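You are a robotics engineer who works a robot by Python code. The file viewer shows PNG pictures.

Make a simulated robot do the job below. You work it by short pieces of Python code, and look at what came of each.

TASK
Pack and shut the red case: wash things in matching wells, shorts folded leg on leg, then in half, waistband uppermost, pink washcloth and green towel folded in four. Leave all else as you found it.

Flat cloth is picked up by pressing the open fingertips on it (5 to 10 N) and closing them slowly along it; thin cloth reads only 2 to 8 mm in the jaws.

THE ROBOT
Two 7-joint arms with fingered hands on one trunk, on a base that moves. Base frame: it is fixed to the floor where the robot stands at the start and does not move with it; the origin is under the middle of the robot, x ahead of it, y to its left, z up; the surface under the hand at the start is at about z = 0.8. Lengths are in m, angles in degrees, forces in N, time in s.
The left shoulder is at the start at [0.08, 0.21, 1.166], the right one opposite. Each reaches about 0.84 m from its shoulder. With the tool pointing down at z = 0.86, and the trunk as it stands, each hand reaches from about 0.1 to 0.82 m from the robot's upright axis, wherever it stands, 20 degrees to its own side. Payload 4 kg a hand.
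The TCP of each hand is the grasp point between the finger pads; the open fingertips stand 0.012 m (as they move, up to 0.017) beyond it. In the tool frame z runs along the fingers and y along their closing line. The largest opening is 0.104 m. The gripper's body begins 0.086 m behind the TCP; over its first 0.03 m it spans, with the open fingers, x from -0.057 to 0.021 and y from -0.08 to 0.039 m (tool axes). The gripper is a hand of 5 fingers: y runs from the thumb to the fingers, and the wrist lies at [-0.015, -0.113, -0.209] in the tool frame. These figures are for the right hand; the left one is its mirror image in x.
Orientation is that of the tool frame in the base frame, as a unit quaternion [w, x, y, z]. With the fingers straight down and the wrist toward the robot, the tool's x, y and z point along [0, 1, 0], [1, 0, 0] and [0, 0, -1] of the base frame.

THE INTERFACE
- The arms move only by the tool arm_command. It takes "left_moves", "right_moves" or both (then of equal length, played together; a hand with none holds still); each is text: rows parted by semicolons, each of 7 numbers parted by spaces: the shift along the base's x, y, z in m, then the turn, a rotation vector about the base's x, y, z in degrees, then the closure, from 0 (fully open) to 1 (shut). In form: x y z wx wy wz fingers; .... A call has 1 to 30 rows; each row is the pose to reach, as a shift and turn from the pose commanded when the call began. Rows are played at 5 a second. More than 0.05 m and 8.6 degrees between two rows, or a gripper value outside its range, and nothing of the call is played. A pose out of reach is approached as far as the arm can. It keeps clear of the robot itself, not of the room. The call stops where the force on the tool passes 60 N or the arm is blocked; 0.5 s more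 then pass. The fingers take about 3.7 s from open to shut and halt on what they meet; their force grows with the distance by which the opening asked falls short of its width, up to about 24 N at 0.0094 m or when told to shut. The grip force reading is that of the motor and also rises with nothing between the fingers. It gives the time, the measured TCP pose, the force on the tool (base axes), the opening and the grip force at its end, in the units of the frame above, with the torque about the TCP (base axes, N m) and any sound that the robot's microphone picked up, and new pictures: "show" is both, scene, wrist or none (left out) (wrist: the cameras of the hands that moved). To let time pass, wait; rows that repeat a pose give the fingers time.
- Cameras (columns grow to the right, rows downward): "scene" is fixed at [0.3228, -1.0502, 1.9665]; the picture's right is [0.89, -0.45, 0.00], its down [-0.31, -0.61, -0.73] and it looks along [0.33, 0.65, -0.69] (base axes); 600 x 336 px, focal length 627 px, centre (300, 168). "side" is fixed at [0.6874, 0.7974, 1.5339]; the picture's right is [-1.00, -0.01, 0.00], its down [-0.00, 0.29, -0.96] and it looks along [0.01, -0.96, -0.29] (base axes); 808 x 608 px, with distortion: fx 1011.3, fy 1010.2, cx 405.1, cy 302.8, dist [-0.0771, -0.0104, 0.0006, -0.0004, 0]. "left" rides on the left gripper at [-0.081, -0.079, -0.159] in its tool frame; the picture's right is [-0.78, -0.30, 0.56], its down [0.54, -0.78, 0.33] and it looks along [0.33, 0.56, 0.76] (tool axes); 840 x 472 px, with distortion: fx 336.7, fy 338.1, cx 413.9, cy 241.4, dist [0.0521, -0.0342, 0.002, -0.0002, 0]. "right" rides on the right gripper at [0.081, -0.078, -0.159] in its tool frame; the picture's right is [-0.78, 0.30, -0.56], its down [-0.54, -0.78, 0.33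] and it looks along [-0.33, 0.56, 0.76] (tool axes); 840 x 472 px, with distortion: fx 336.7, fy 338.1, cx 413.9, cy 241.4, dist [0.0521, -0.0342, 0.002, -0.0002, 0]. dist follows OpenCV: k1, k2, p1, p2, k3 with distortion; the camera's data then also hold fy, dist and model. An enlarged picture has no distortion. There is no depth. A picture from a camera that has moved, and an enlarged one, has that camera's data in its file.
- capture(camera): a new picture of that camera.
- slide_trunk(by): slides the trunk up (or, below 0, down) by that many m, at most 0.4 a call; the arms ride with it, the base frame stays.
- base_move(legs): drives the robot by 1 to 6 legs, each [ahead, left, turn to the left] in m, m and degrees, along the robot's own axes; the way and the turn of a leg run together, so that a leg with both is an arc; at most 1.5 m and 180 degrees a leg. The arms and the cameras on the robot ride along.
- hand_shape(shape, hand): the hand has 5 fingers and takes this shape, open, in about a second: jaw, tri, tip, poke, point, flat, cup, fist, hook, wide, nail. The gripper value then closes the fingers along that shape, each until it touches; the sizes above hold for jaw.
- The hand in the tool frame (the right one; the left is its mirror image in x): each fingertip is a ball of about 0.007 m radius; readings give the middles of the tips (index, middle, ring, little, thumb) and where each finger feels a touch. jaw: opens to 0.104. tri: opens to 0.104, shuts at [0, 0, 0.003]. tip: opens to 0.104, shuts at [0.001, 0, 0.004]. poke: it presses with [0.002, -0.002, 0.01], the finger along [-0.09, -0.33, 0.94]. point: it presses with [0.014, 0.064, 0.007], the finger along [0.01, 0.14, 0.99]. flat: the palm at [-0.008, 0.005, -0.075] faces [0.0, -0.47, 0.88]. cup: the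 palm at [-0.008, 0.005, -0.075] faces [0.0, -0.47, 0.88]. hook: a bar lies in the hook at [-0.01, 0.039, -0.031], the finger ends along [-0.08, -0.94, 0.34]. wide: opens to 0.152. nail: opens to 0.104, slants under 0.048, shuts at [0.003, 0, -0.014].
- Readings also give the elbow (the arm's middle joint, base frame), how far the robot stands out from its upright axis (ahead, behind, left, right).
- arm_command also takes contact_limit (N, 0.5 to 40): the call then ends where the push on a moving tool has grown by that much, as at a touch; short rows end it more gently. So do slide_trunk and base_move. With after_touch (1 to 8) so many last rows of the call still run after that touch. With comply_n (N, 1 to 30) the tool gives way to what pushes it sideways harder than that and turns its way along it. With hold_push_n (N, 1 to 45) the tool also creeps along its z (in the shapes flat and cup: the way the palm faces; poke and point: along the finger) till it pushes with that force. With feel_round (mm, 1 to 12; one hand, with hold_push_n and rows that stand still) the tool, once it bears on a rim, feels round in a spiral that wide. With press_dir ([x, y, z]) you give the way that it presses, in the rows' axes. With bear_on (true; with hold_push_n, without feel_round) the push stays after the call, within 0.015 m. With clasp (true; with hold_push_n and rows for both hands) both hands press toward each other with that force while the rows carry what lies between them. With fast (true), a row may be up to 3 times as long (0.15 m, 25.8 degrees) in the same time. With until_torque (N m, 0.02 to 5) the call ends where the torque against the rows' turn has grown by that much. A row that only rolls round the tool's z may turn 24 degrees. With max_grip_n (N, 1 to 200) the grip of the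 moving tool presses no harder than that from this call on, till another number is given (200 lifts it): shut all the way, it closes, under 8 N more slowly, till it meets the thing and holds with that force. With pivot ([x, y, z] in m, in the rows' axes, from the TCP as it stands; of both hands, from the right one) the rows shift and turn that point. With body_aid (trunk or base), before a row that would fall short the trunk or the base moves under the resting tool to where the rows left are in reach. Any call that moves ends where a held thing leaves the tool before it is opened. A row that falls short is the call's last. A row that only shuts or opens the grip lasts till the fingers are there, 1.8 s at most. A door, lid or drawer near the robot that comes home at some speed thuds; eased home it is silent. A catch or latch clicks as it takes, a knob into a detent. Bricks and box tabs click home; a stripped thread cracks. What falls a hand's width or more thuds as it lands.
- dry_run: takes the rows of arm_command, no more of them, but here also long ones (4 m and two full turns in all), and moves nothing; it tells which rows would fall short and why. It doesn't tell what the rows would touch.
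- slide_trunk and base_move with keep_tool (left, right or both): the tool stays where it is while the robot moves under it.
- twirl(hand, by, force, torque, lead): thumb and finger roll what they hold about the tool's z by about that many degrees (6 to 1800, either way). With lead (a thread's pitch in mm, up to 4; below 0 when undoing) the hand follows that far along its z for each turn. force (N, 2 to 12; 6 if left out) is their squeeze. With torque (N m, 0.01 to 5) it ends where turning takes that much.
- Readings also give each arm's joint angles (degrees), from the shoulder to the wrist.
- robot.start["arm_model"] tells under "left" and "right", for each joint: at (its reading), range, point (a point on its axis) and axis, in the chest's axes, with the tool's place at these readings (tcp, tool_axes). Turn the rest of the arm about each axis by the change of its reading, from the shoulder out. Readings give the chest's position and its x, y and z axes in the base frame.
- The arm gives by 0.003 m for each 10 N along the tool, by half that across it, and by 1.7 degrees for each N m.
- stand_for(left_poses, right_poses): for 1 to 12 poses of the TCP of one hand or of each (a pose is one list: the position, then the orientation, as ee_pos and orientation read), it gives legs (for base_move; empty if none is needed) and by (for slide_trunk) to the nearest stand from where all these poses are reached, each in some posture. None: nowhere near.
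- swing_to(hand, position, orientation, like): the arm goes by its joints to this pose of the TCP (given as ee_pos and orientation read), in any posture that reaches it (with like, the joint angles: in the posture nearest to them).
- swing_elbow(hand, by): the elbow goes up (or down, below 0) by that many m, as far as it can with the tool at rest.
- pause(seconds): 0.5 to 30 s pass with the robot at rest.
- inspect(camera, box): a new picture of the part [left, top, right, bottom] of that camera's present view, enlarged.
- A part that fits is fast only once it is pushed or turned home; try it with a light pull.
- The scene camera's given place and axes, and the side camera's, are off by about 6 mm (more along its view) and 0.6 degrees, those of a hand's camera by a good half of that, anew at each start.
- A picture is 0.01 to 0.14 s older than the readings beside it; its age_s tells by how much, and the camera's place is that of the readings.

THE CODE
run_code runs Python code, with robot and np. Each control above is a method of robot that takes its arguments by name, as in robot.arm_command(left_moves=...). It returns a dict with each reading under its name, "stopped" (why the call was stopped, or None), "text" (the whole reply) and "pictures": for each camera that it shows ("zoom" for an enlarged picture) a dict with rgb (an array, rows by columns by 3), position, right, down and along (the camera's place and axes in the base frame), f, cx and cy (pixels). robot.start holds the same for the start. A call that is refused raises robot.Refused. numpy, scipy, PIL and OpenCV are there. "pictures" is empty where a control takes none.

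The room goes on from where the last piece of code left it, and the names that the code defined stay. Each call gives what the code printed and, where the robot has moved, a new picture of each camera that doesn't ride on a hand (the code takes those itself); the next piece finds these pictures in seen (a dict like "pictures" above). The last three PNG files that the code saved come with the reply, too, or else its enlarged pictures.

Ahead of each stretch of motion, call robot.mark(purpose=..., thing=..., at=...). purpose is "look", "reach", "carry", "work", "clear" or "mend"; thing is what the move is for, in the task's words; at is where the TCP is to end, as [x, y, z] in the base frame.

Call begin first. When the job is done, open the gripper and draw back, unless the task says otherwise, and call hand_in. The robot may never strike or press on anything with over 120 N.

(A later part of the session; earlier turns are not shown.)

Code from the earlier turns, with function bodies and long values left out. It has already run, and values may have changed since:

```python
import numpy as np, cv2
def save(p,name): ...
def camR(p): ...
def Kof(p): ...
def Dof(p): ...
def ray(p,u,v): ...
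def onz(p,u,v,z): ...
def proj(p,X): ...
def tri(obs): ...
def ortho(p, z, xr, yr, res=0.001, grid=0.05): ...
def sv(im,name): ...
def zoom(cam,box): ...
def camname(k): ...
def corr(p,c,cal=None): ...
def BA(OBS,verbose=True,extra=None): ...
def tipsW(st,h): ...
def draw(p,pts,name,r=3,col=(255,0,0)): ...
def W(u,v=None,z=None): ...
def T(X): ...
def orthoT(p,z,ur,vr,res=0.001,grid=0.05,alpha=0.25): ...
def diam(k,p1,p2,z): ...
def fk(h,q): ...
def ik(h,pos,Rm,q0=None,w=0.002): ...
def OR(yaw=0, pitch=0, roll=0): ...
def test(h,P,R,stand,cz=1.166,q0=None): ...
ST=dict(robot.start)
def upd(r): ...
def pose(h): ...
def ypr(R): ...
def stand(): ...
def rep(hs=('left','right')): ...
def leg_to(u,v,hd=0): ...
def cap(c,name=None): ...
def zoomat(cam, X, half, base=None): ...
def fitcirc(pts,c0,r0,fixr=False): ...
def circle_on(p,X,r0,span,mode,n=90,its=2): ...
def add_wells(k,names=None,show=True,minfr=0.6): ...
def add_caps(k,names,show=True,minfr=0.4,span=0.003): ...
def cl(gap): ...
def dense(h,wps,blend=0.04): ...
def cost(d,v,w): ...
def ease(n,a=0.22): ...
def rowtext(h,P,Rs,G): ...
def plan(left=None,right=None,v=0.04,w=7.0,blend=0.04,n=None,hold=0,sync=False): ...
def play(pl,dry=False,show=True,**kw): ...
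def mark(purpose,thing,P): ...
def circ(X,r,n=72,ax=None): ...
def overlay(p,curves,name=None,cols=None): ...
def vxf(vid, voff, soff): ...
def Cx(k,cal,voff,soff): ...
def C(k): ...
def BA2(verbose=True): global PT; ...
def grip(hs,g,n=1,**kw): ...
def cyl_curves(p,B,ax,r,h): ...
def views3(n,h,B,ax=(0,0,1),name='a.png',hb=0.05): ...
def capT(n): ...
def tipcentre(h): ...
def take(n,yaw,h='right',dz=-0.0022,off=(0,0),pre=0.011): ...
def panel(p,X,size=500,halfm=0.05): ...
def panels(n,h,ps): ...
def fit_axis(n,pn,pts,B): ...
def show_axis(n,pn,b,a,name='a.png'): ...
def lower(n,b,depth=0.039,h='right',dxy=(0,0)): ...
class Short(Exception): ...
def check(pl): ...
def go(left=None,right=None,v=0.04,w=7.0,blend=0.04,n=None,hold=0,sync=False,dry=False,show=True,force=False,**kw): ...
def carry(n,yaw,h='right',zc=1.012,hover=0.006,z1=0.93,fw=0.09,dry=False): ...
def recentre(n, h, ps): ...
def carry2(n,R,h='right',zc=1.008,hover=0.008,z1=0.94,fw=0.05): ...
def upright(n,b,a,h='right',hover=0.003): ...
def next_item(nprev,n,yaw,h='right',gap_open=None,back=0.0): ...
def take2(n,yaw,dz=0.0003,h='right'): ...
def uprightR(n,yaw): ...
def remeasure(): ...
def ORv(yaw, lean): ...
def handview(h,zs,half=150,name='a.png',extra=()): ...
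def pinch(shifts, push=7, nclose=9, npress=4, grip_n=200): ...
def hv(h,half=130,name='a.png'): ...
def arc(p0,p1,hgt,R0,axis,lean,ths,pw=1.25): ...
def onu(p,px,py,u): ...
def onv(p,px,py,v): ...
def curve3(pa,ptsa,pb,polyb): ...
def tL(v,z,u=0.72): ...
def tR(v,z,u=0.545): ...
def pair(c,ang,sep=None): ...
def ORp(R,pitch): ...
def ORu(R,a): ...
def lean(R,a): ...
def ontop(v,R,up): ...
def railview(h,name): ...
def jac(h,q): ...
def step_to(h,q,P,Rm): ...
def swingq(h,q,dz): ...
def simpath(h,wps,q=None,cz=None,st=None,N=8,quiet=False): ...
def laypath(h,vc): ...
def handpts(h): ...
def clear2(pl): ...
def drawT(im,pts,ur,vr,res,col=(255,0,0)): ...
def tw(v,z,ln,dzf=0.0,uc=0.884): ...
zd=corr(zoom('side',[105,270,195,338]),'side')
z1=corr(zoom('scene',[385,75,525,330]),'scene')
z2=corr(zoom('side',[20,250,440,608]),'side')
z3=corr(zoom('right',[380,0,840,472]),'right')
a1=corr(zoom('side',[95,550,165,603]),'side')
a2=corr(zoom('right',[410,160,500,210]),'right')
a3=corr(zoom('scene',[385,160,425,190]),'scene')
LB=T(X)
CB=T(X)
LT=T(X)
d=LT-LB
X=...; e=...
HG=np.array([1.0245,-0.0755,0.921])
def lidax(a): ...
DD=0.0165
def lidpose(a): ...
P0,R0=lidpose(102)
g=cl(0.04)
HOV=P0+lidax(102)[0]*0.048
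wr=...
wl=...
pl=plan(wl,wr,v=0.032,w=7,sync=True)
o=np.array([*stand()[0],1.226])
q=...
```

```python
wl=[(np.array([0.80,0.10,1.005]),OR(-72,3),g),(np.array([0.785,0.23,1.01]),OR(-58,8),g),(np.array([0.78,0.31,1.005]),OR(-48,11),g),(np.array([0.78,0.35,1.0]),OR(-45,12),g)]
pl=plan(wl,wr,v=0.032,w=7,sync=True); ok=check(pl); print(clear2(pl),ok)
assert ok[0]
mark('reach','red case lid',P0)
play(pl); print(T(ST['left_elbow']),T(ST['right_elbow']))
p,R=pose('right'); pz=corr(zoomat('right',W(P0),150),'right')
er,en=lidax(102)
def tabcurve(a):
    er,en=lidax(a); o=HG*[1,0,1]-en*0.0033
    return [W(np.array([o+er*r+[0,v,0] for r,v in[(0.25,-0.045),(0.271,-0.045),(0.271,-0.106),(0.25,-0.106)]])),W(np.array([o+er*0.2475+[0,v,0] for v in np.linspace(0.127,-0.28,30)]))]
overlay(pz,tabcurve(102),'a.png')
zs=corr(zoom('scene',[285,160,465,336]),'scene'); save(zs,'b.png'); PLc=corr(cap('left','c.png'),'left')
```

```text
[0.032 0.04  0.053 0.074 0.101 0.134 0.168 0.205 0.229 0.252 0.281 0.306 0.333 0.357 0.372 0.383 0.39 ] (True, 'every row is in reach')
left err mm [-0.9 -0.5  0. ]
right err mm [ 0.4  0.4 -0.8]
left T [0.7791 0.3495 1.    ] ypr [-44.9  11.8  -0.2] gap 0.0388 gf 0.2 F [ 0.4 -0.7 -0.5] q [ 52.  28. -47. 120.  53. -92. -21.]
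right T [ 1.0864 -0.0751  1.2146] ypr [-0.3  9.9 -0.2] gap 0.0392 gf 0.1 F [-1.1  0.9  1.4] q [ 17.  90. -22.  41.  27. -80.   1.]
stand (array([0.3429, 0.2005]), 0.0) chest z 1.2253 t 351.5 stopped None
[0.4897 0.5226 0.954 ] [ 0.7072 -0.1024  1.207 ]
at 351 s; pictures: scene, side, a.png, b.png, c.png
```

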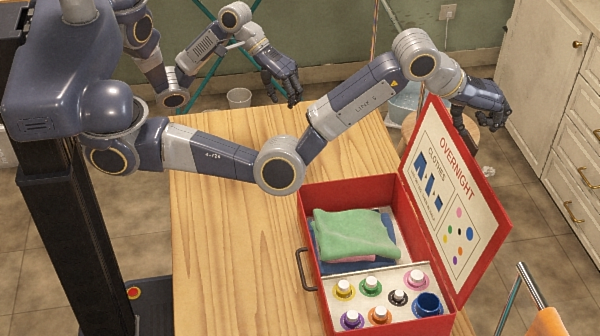

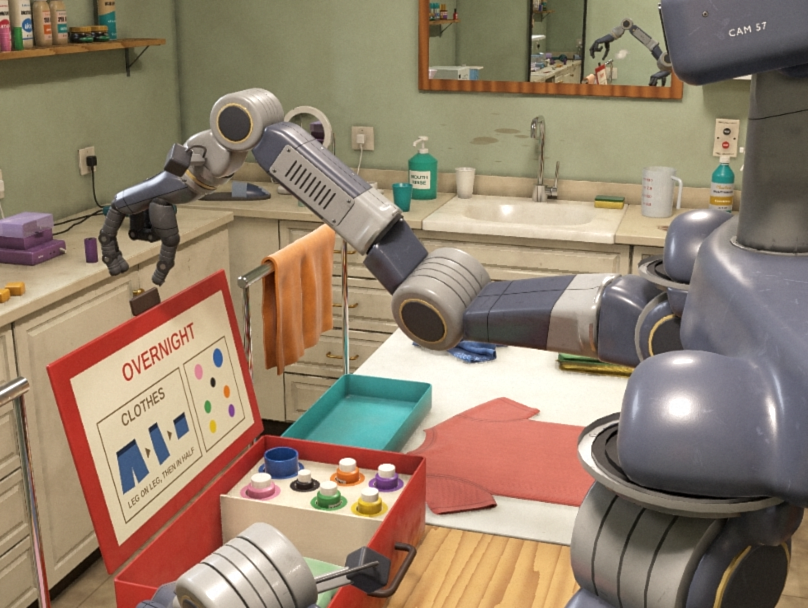

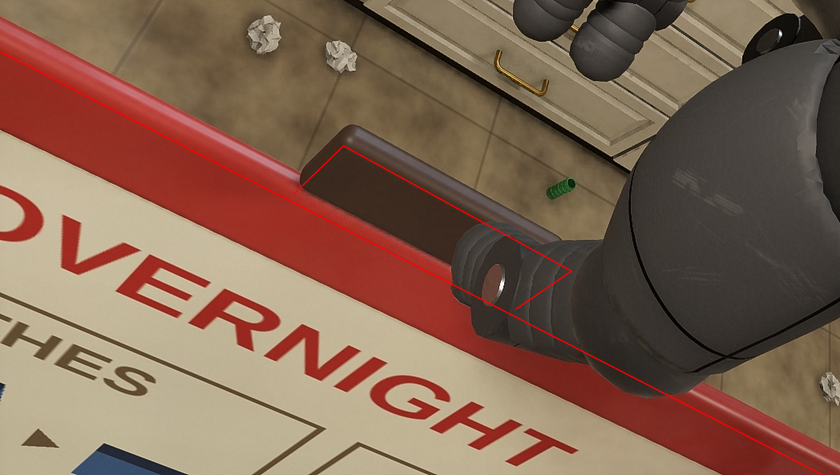

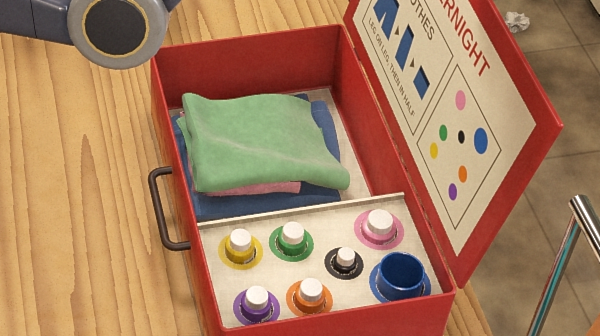

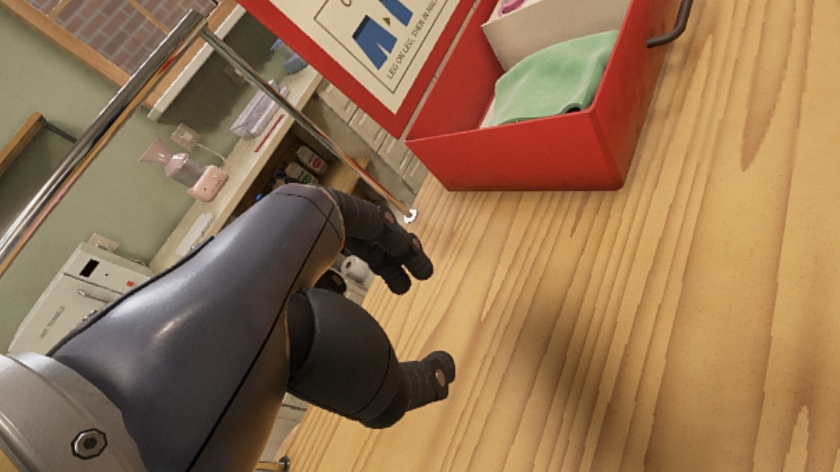

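```python
zs=corr(zoom('scene',[300,195,410,275]),'scene'); save(zs,'a.png')
zl=corr(zoom('left',[460,10,650,135]),'left'); save(zl,'b.png')
sv(orthoT(zs,0.868,(0.76,1.03),(-0.14,0.14),0.0005),'c.png')
```

```text
at 351 s; pictures: a.png, b.png, c.png
```

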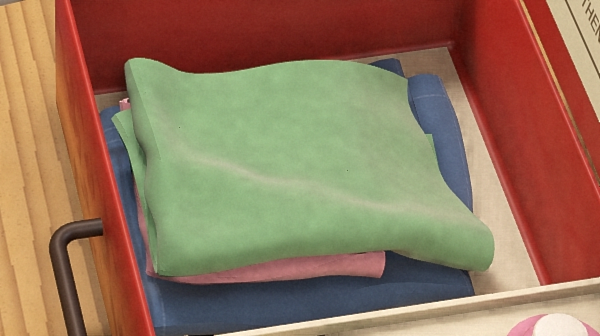

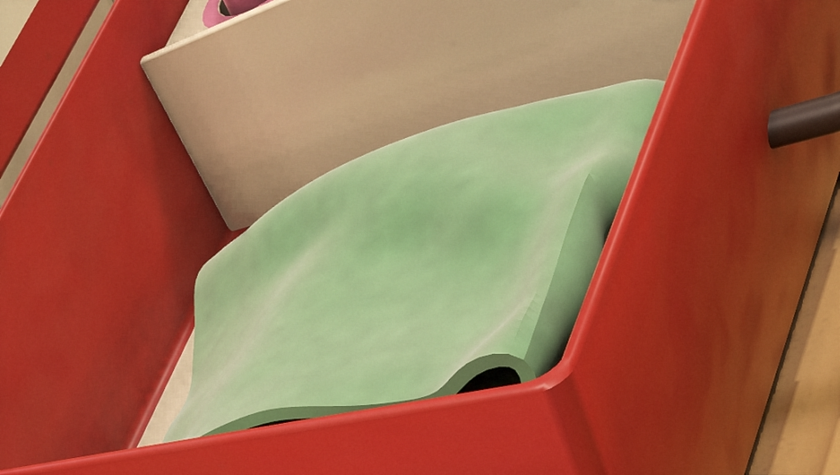

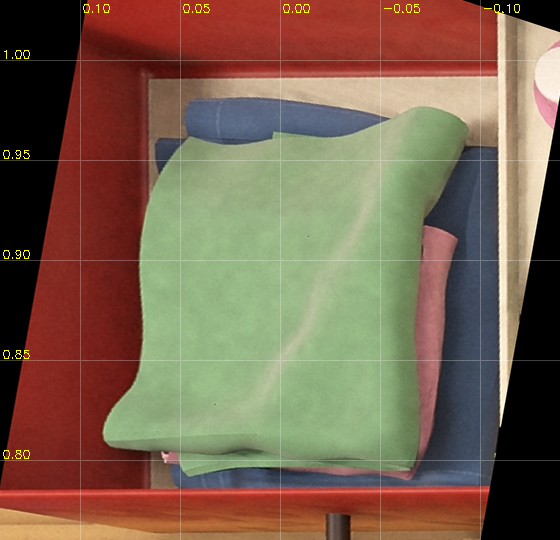

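```python
X,e=tri([(zs,138,58),(zl,500,354)]); print('tube top',T(X),e)
X,e=tri([(zs,310,60),(zl,290,408)]); print('hem top',T(X),e)
for nm,px,z in[('wash near-left',(124,102),0.845),('wash far-right',(385,274),0.835),('wash near-right',(150,275),0.84),('towel far fold',(490,250),0.845),('towel near fold',(158,268),0.86),('shorts far',(470,200),0.815)]: print(nm,T(onz(zs,*px,z)))
g2=cl(0.019); print(g2, ST['right_fingertips'])
arc=[(lidpose(a)[0],lidpose(a)[1],g2) for a in list(range(102,7,-4))+[6,3,0]]
pl=plan(None,[(P0,R0,g2)]+arc[1:],v=0.025,blend=0.005); print(len(pl['right'][0]),check(pl))
```

```text
tube top [0.8128 0.0744 0.8829] [0.0, 0.0]
hem top [0.9006 0.0619 0.8677] [0.0113, 0.0113]
wash near-left [0.8056 0.0766 0.845 ]
wash far-right [ 0.9232 -0.0623  0.835 ]
wash near-right [ 0.7969 -0.0444  0.84  ]
towel far fold [ 0.9806 -0.0639  0.845 ]
towel near fold [ 0.7986 -0.0559  0.86  ]
shorts far [ 0.9897 -0.0046  0.815 ]
0.8173076923076923 [[0.0083, 0.0273, 0.0044], [-0.0079, 0.027, 0.0036], [-0.0246, -0.0069, -0.0548], [-0.0367, -0.0084, -0.0618], [-0.0002, -0.0275, 0.0021]]
25 (True, 'every row is in reach')
at 351 s; pictures: scene, side
```

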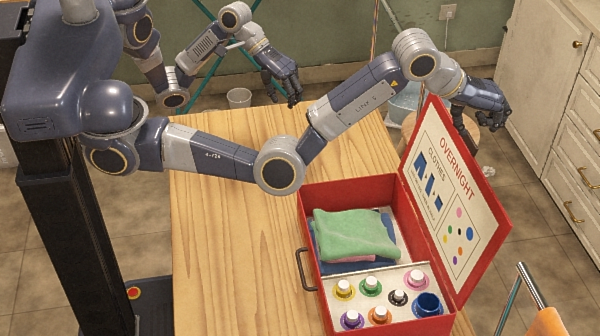

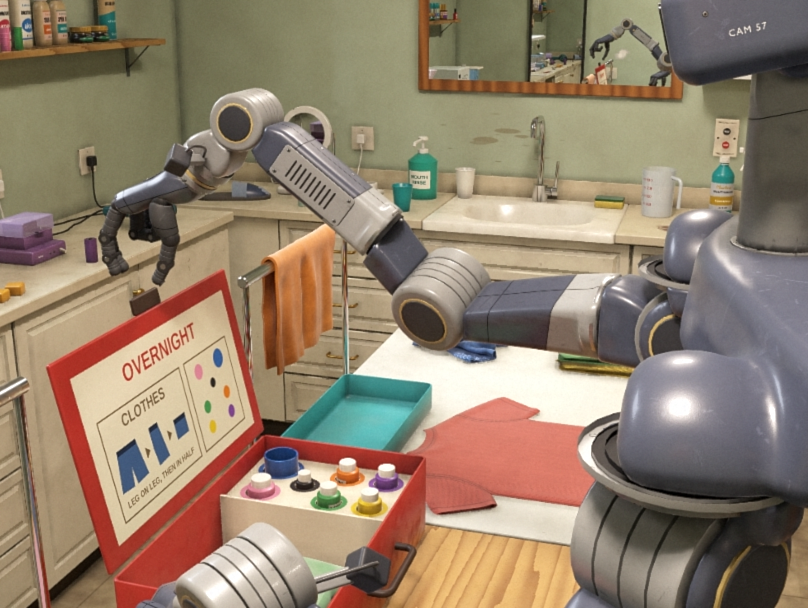

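```python
Pa=P0+[0.001,0,0.001]
go(right=[(Pa+lidax(102)[0]*0.02,R0,cl(0.032)),(Pa,R0,g2)],v=0.009)
print(ST['right_fingertips'])
pz=corr(zoomat('right',W(P0),150),'right'); overlay(pz,tabcurve(102),'a.png')
save(zoom('side',[85,240,215,338]),'b.png')
```

```text
right err mm [-0.3  0.1  0.4]
right T [ 1.0767 -0.0754  1.1699] ypr [ 0.2  9.9 -0.2] gap 0.0188 gf 0.0 F [-0.8 -0.1  0.6] q [ 19.  81. -22.  50.  26. -80.   2.]
stand (array([0.3429, 0.2005]), 0.0) chest z 1.2253 t 353.3 stopped None
[[0.0091, 0.0158, 0.0042], [-0.0087, 0.0169, 0.0035], [-0.0248, -0.0067, -0.0558], [-0.037, -0.0079, -0.0619], [-0.0004, -0.0156, 0.003]]
at 353 s; pictures: scene, side, a.png, b.png
```

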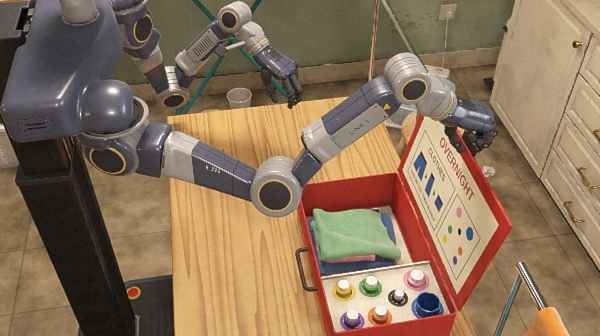

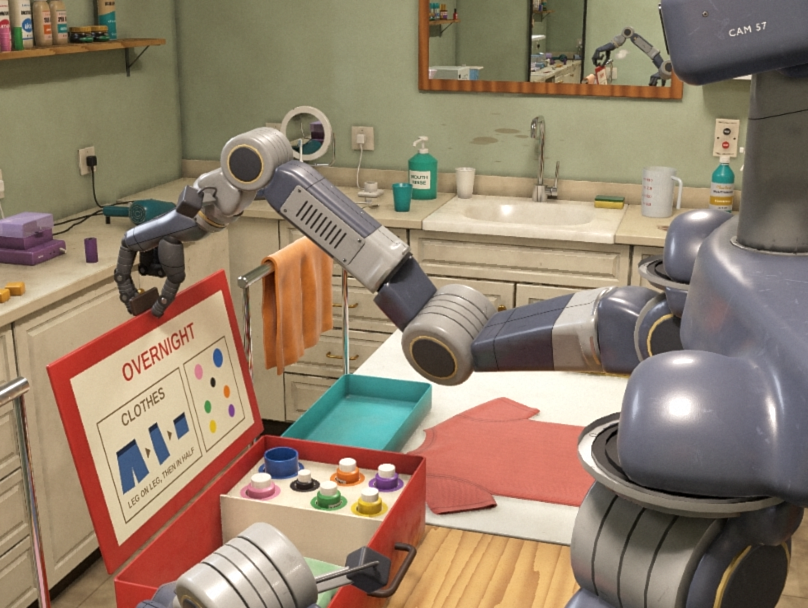

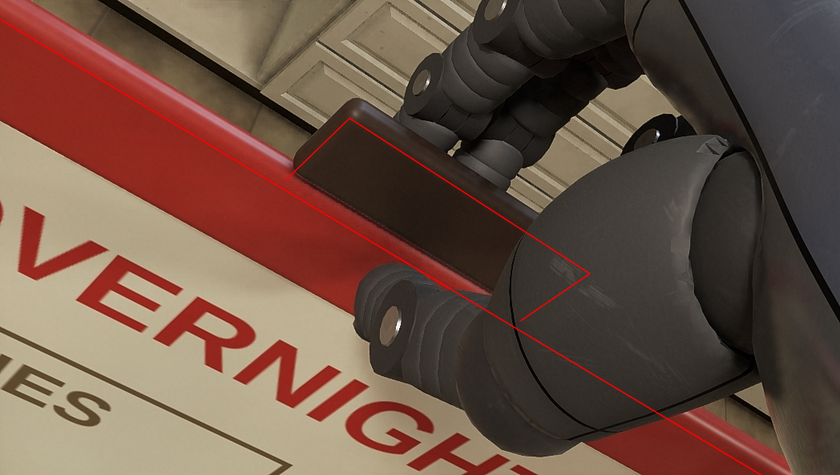

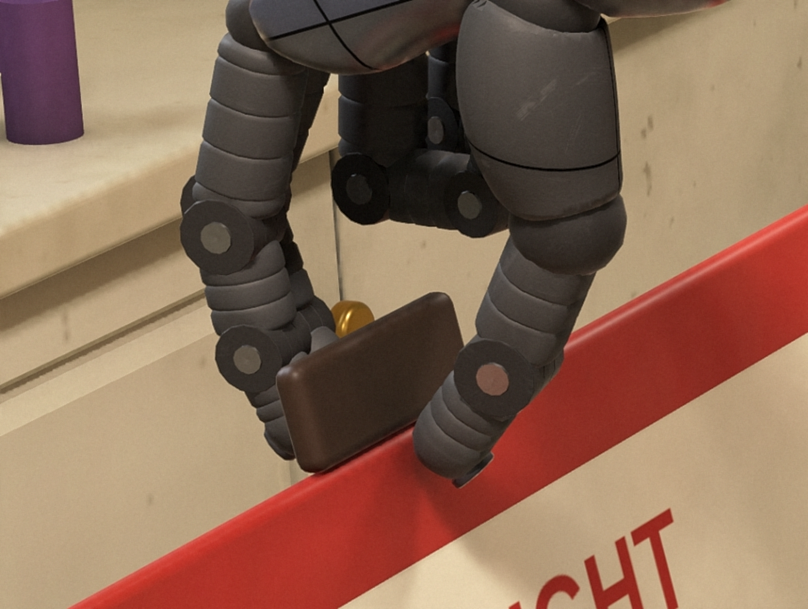

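```python
arc=[(lidpose(a)[0],lidpose(a)[1],g2) for a in list(range(98,9,-4))]
mark('work','red case lid',lidpose(0)[0])
go(right=arc,v=0.018,blend=0.006)
print(T(ST['right_elbow']),ST['right_fingertips'])
pz=corr(zoomat('right',W(pose('right')[0]),150),'right'); overlay(pz,tabcurve(10),'a.png')
pq=corr(zoom('side',[200,440,440,608]),'side'); overlay(pq,tabcurve(10),'b.png'); cap('left','c.png')
```

```text
right err mm [-0.   0.3  0. ]
right T [ 0.7751 -0.0752  0.9667] ypr [-0.2 45.8  0.1] gap 0.0188 gf 0.1 F [-0.4  0.8 -0.4] q [ 63. -27. -19. 124.  64. -49. -72.]
stand (array([0.3429, 0.2005]), 0.0) chest z 1.2261 t 360.1 stopped None
[0.3463 0.1266 0.968 ] [[0.0091, 0.0158, 0.0042], [-0.0087, 0.0169, 0.0035], [-0.0248, -0.0067, -0.0558], [-0.0367, -0.0078, -0.0619], [-0.0002, -0.0178, 0.0031]]
at 360 s; pictures: scene, side, a.png, b.png, c.png
```

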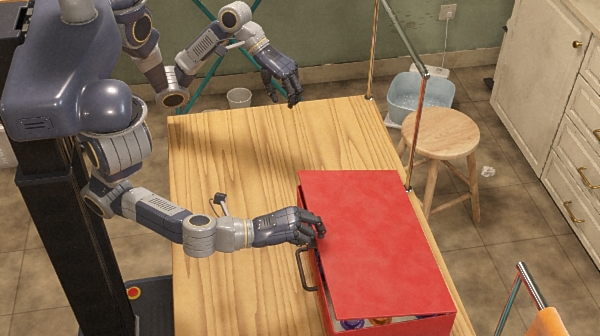

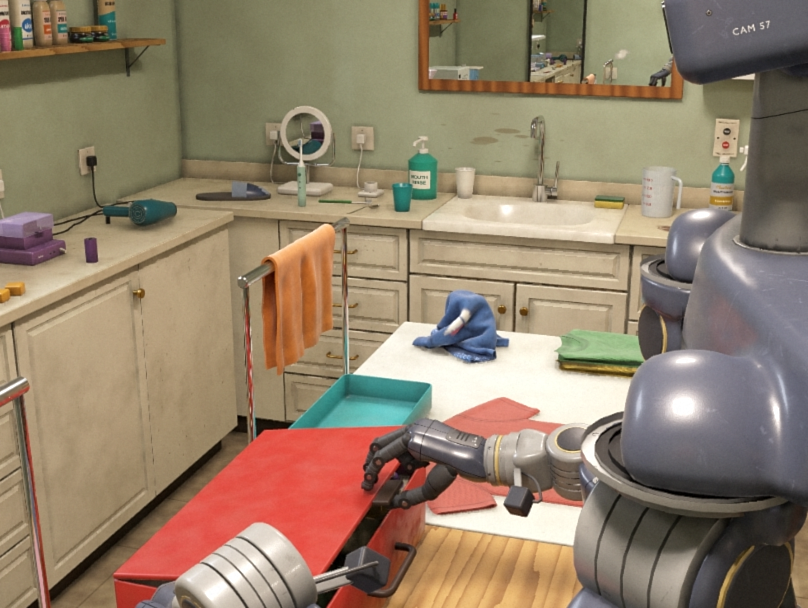

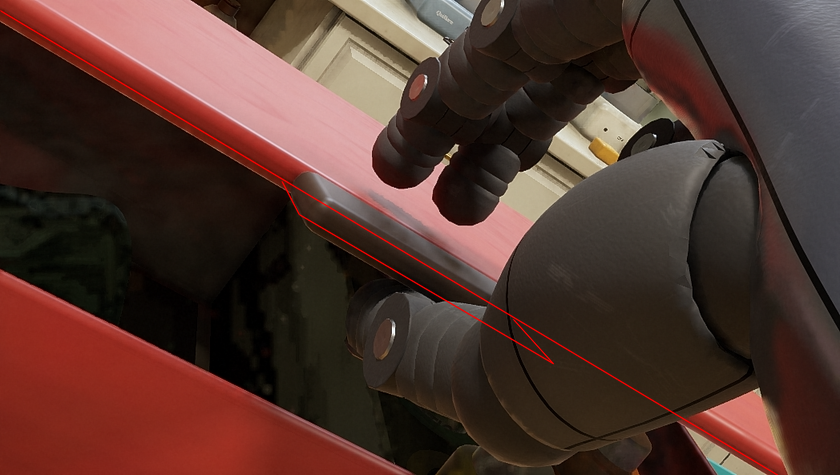

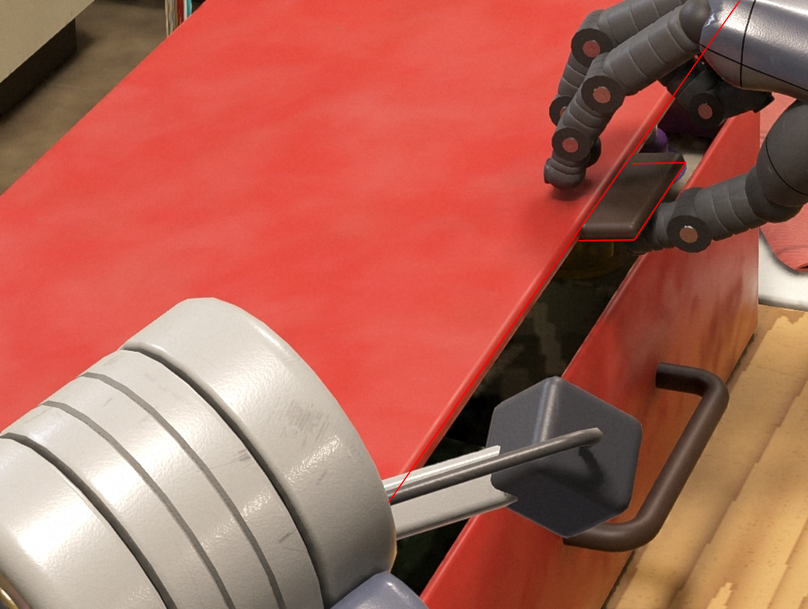

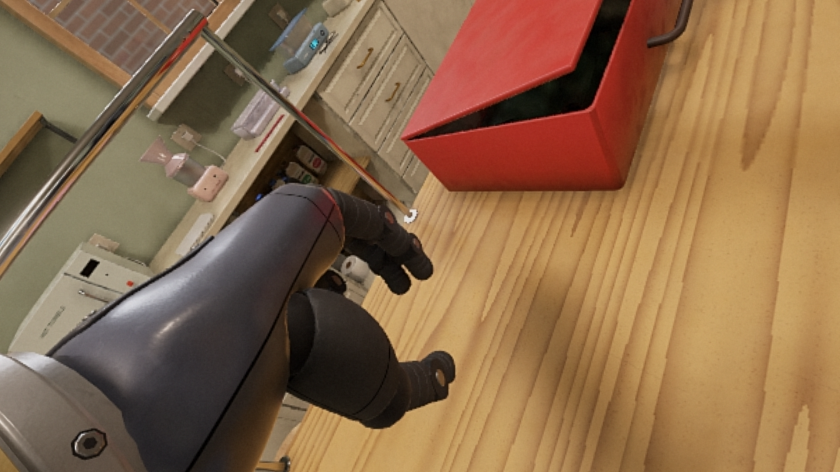

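```python
Pe,Re=lidpose(0)
r=go(right=[(lidpose(5)[0]+[-0.001,0,0],lidpose(5)[1],g2),(Pe+[-0.001,0,-0.0005],Re,g2)],v=0.005)
print(r['text'])
pz=corr(zoomat('right',W(pose('right')[0]),150),'right'); overlay(pz,tabcurve(0),'a.png')
pq=corr(zoom('side',[200,440,440,608]),'side'); overlay(pq,tabcurve(0),'b.png'); save(zoom('left',[390,0,700,200]),'c.png')
```

```text
right err mm [ 0.2 -0.2 -0. ]
right T [ 0.77   -0.0757  0.9225] ypr [ 0.6 48.2 -0.3] gap 0.0192 gf 0.0 F [-0.4  0.4  0.5] q [ 62. -30. -15. 115.  79. -49. -90.]
stand (array([0.3429, 0.2005]), 0.0) chest z 1.2261 t 362.7 stopped None
clock: 362.7
left_ee_pos: [0.8467, 0.1145, 1.0002]
left_orientation: [0.1, 0.964, 0.246, 0.024]
left_wrist_force: [0.2, -0.2, -0.7]
left_moment: [-0.06, -0.06, 0.14]
left_finger_gap: 0.0388
left_finger_force: 0.0
left_shape: tri
left_fingertips: [[-0.0096, 0.0269, 0.0039], [0.008, 0.0267, 0.0042], [0.0251, -0.0077, -0.0552], [0.0358, -0.0083, -0.062], [0.0012, -0.0277, 0.003]]
left_joint angles: [52.1, 28.1, -46.6, 119.6, 53.1, -91.6, -21.6]
left_elbow: [0.619, 0.362, 0.955]
right_ee_pos: [0.7168, -0.2913, 0.9225]
right_orientation: [0.327, 0.729, 0.549, 0.244]
right_wrist_force: [-0.3, 0.5, 0.5]
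right_moment: [0.12, -0.03, 0.08]
right_finger_gap: 0.0192
right_finger_force: 0.0
right_shape: tri
right_fingertips: [[0.0095, 0.0166, 0.0041], [-0.0087, 0.0169, 0.0035], [-0.0248, -0.0067, -0.0558], [-0.0367, -0.0078, -0.0619], [-0.0002, -0.0172, 0.0023]]
right_touch: [-, -, -, -, [-0.0004, -0.0148, -0.0097]]
right_joint angles: [62.5, -29.5, -15.0, 115.4, 79.2, -49.1, -90.3]
right_elbow: [0.366, 0.033, 0.975]
right joints allow a turn about the tool's z of: [0.0, -290.0]
trunk travel left (down, up): [-0.601, 0.239]
robot x, y, heading: [0.3857, 0.0949, -16.5]
stands out: [0.49, 0.27, 0.38, 0.34]
chest position: [0.3875, 0.0967, 1.2261]
chest axes: [[0.9587, -0.2844, -0.0014], [0.2844, 0.9587, -0.0004], [0.0014, 0.0, 1.0]]
heard: click
at 363 s; pictures: scene, side, a.png, b.png, c.png
```

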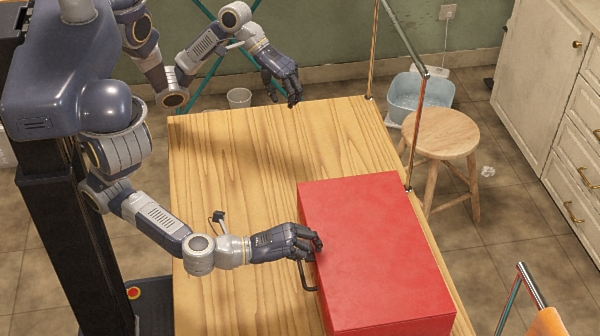

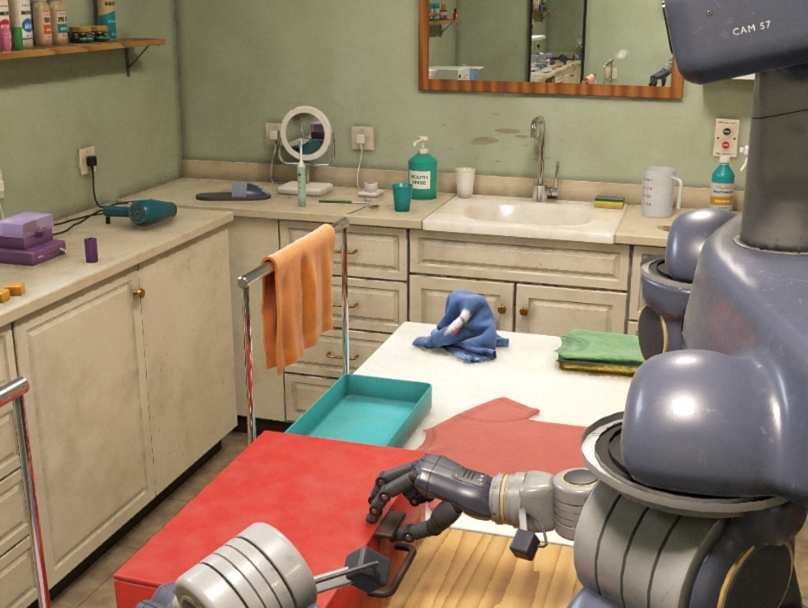

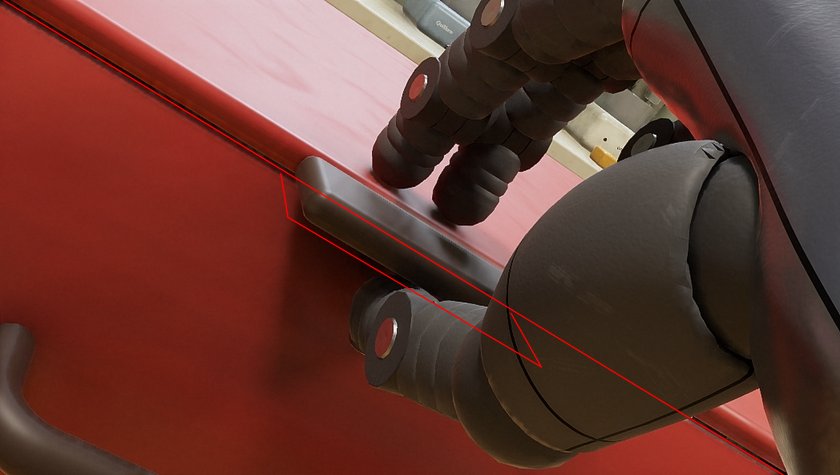

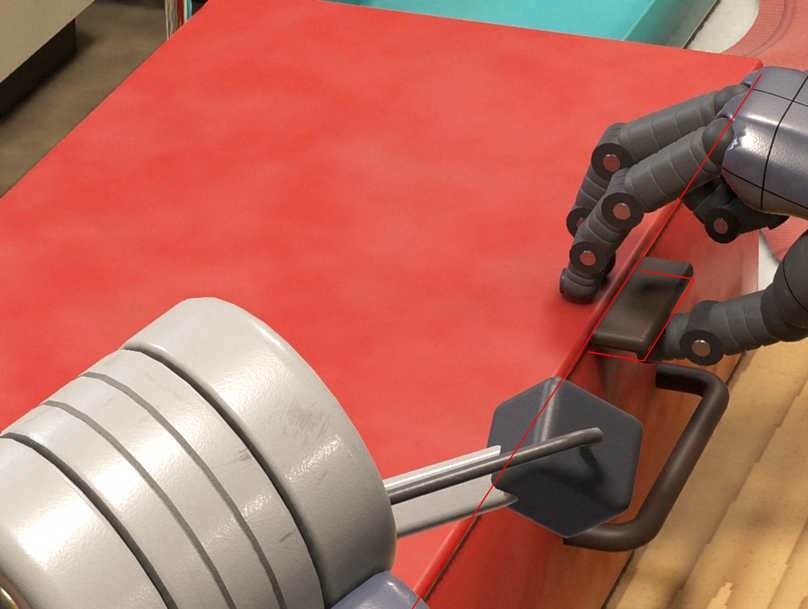

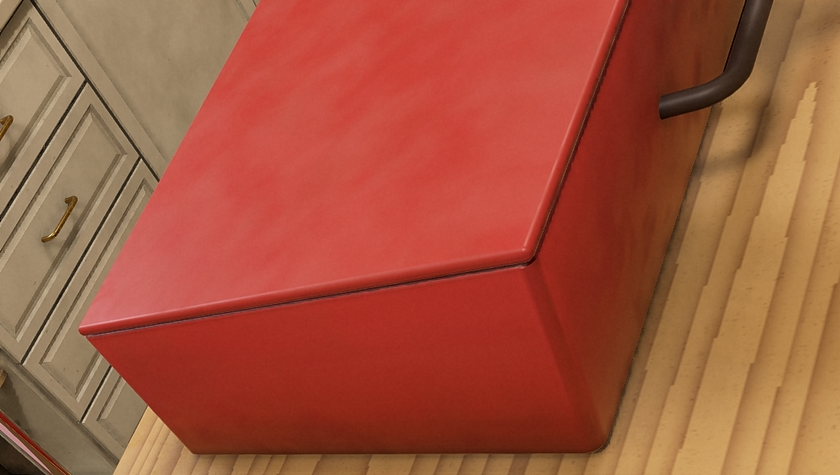

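```python
p,R=pose('right')
r=go(right=[(p+[0,0,-0.004],R,g2)],n=3)
print([l for l in r['text'].split('\n') if 'touch' in l or 'heard' in l or 'force' in l])
pz=corr(zoomat('right',W(pose('right')[0]),150),'right'); overlay(pz,tabcurve(0),'a.png'); save(zoom('left',[390,0,700,200]),'c.png')
```

```text
right err mm [-0.1 -0.4  2.7]
right T [ 0.7699 -0.0762  0.9212] ypr [ 0.5 48.4 -0.3] gap 0.0208 gf 0.0 F [-1.1  0.7  4.8] q [ 62. -29. -15. 115.  80. -49. -91.]
stand (array([0.3429, 0.2005]), 0.0) chest z 1.2261 t 363.7 stopped None
['left_wrist_force: [0.2, -0.3, -0.7]', 'left_finger_force: 0.0', 'right_wrist_force: [-0.9, 1.0, 4.8]', 'right_finger_force: 0.0', 'right_touch: [[0.0085, 0.0119, 0.0085], [-0.005, 0.0157, 0.0123], -, -, -]']
at 364 s; pictures: scene, side, a.png, c.png
```

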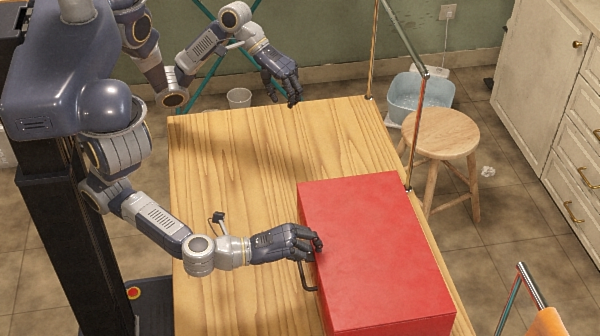

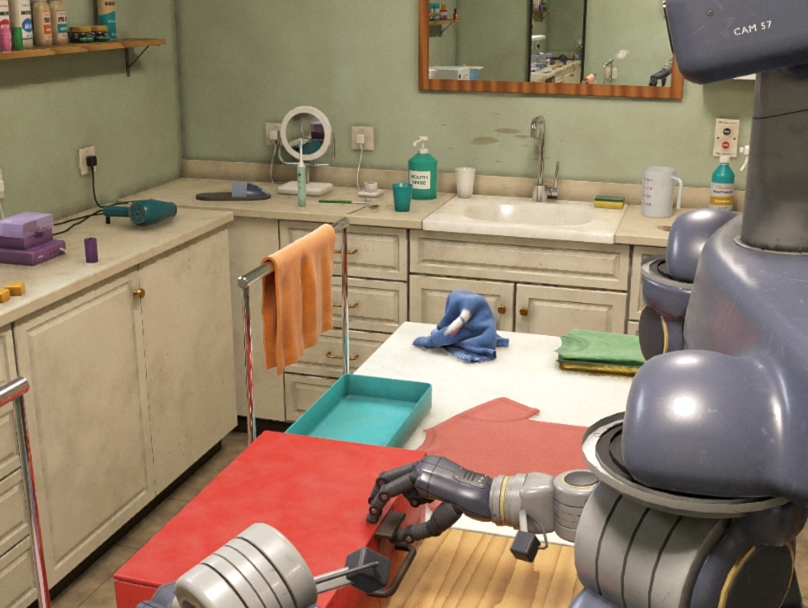

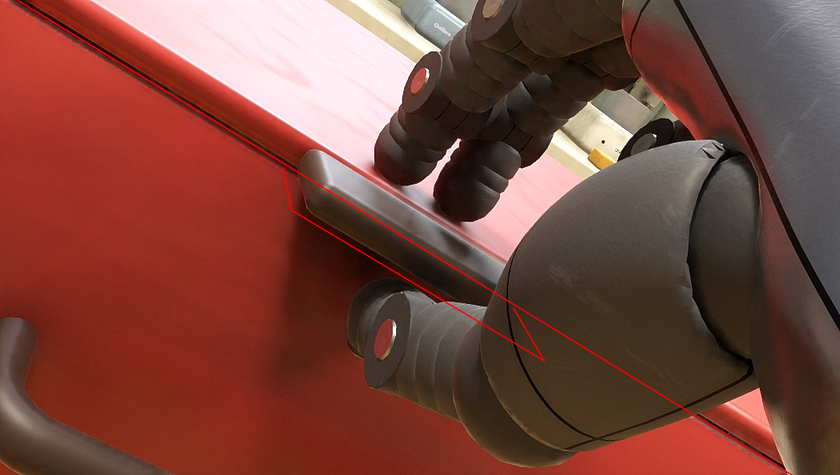

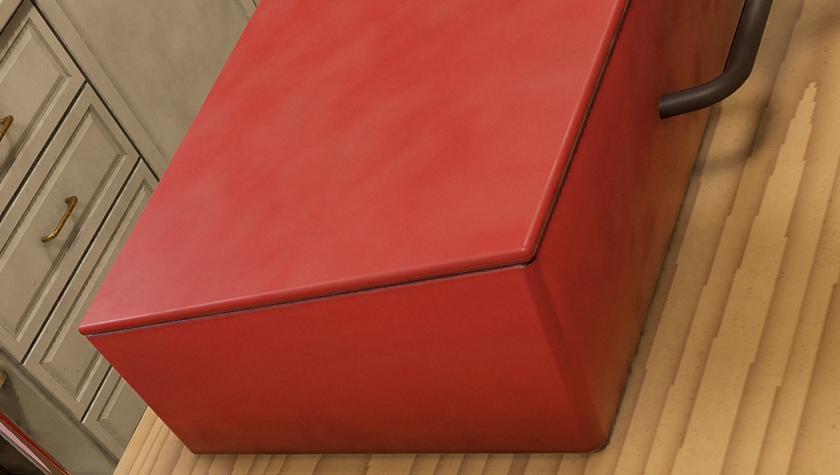

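```python
p,R=pose('right')
wr=[(p+[-0.002,0,0.003],R,cl(0.042)),(p+[-0.035,0,0.006],OR(0,45),cl(0.058)),(p+[-0.045,-0.01,0.06],OR(2,32),cl(0.08))]
pl=plan(None,wr,n=16,blend=0.012); print(np.round(pl['right'][0]-p,3)[:,[0,2]].T, np.round((1-pl['right'][2])*0.104,3)); print(check(pl))
```

```text
[[-0.    -0.    -0.001 -0.001 -0.002 -0.002 -0.008 -0.018 -0.027 -0.034 -0.037 -0.04  -0.041 -0.043 -0.044 -0.045]
 [ 0.     0.001  0.001  0.002  0.002  0.003  0.004  0.004  0.006  0.01   0.019  0.03   0.041  0.05   0.056  0.06 ]] [0.021 0.023 0.027 0.031 0.036 0.041 0.045 0.05  0.054 0.059 0.063 0.068 0.072 0.076 0.078 0.08 ]
(True, 'every row is in reach')
at 364 s; pictures: scene, side
```

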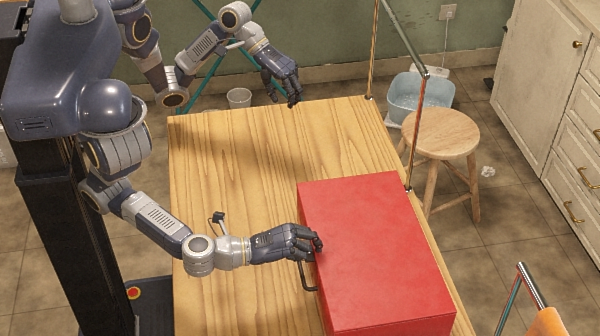

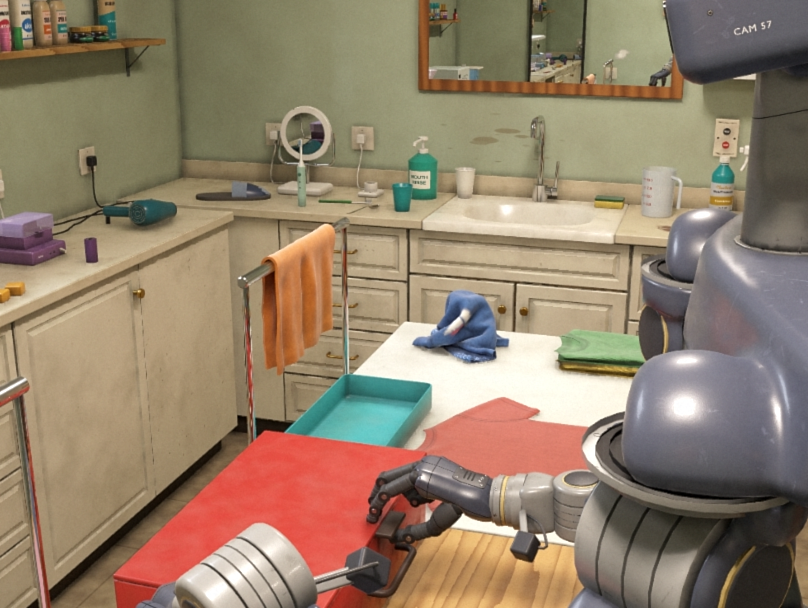

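```python
pL,RL=pose('left')
wr=[(p+[-0.002,0,0.003],R,cl(0.042)),(p+[-0.035,0,0.006],OR(0,45),cl(0.058)),(p+[-0.045,-0.01,0.08],OR(2,30),0.0)]
wl=[(pL+[-0.005,0.005,0.01],RL,0.0)]
pl=plan(wl,wr,n=18,blend=0.012); ok=check(pl); print(ok); assert ok[0]
mark('clear','red case',wr[-1][0]+[-0.10,0,0])
r=play(pl); print([l for l in r['text'].split('\n') if 'touch' in l or 'heard' in l])
r=upd(robot.base_move(legs=[[-0.10,0,0]])); rep()
save(zoom('scene',[270,150,480,336]),'a.png'); save(zoom('side',[100,400,440,608]),'b.png'); cap('right','c.png')
```

```text
(True, 'every row is in reach')
left err mm [ 0.6 -0.6  0. ]
right err mm [ 0.1  0.  -2.7]
left T [0.7747 0.355  1.0101] ypr [-44.9  11.8  -0.2] gap 0.096 gf 0.0 F [ 0.9  1.  -0.2] q [ 53.  30. -46. 121.  55. -93. -20.]
right T [ 0.725  -0.0861  0.9985] ypr [ 1.8 29.7  0.4] gap 0.1016 gf 0.0 F [-1.   0.4  0.4] q [ 65. -16. -17. 139.  44. -76. -44.]
stand (array([0.3429, 0.2005]), 0.0) chest z 1.2264 t 368.3 stopped None
[]
left T [0.6754 0.3552 1.0099] ypr [-45.   11.8  -0.3] gap 0.096 gf 0.1 F [1.5 0.1 0.9] q [ 53.  30. -46. 120.  55. -93. -20.]
right T [ 0.6258 -0.086   0.9982] ypr [ 1.6 29.7  0.4] gap 0.1016 gf 0.0 F [-1.   1.6  0.9] q [ 65. -16. -17. 138.  44. -76. -44.]
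stand (array([0.2425, 0.2014]), 0.10000000000000142) chest z 1.2264 t 370.1 stopped None
at 371 s; pictures: scene, side, a.png, b.png, c.png
```

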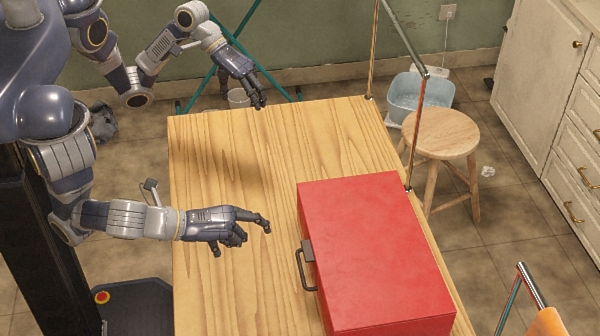

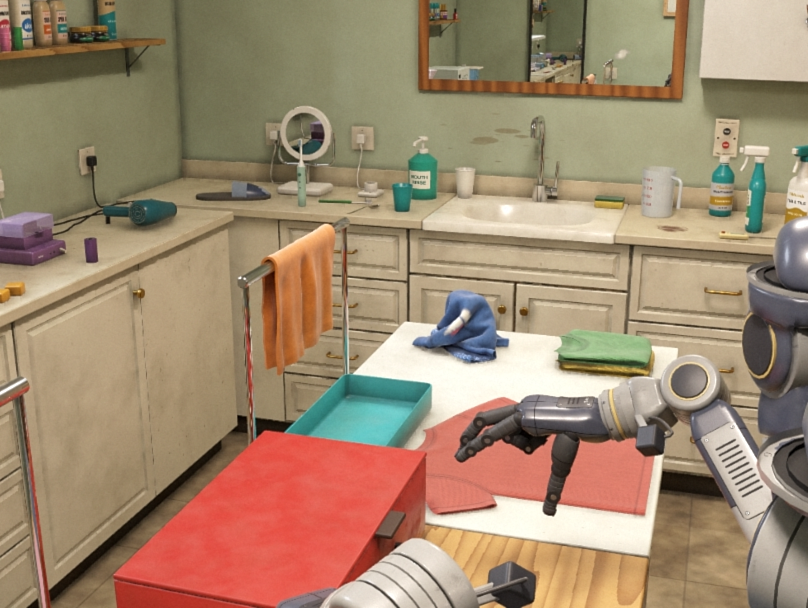

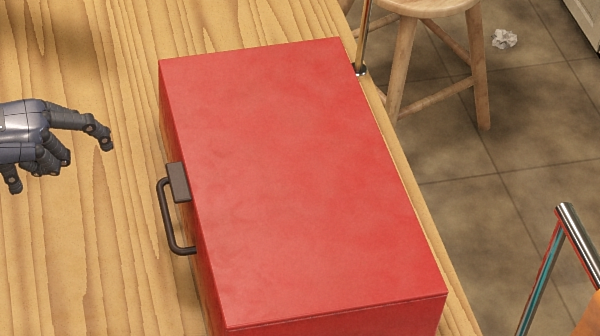

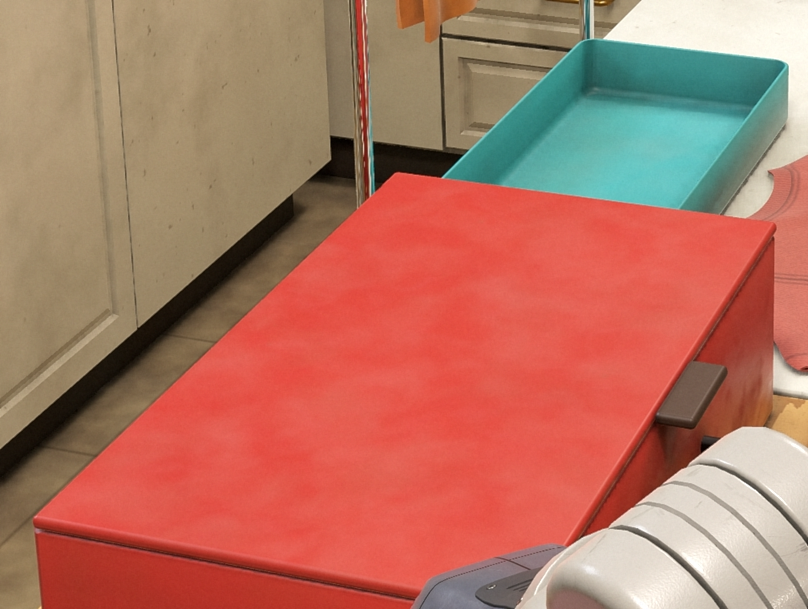

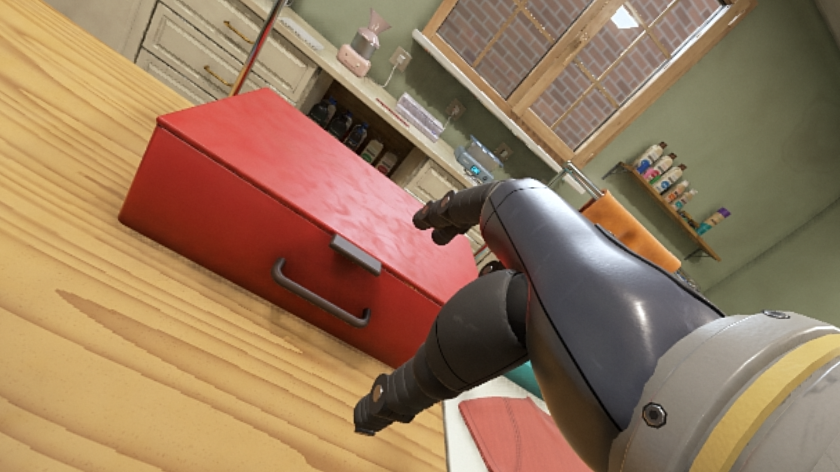

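```python
s0=robot.start['pictures']
sv(np.vstack([np.asarray(s0['scene']['rgb']),np.asarray(seen['scene']['rgb'])]).astype(np.uint8),'a.png')
sv(np.hstack([np.asarray(s0['side']['rgb']),np.asarray(seen['side']['rgb'])]).astype(np.uint8),'b.png')
```

```text
at 371 s; pictures: a.png, b.png
```

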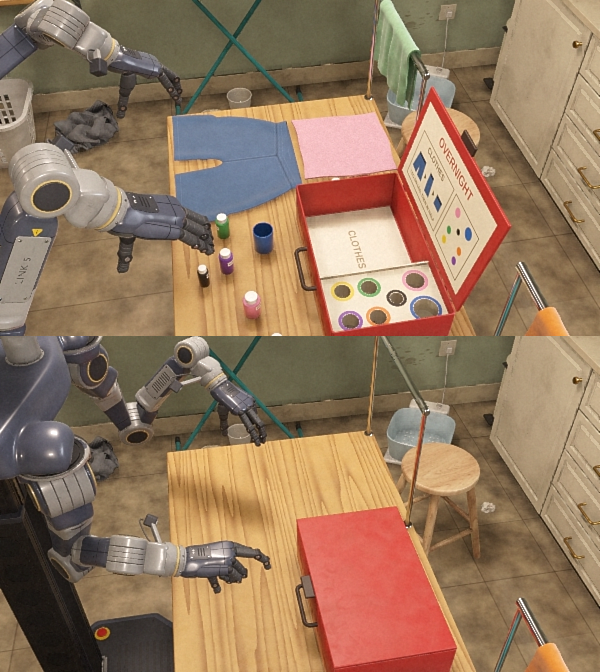

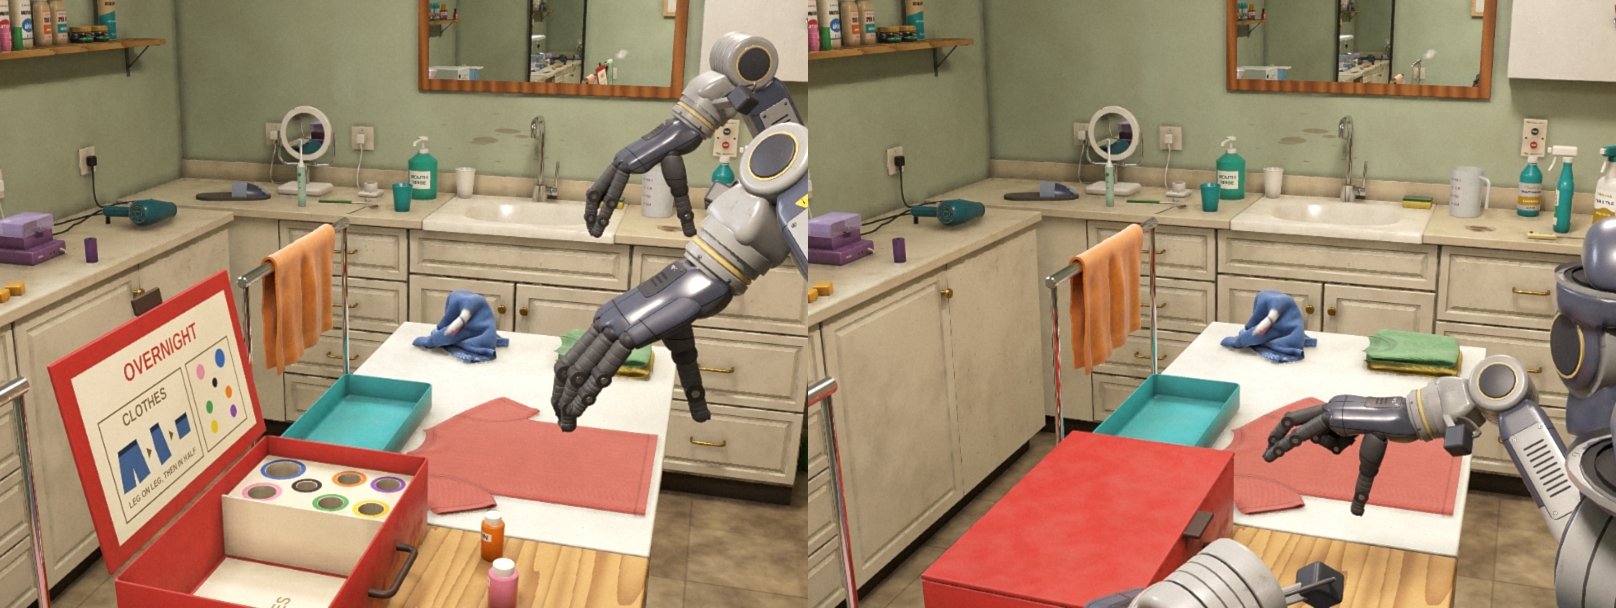

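Request:
hand_in()

```text
Handed in.
```

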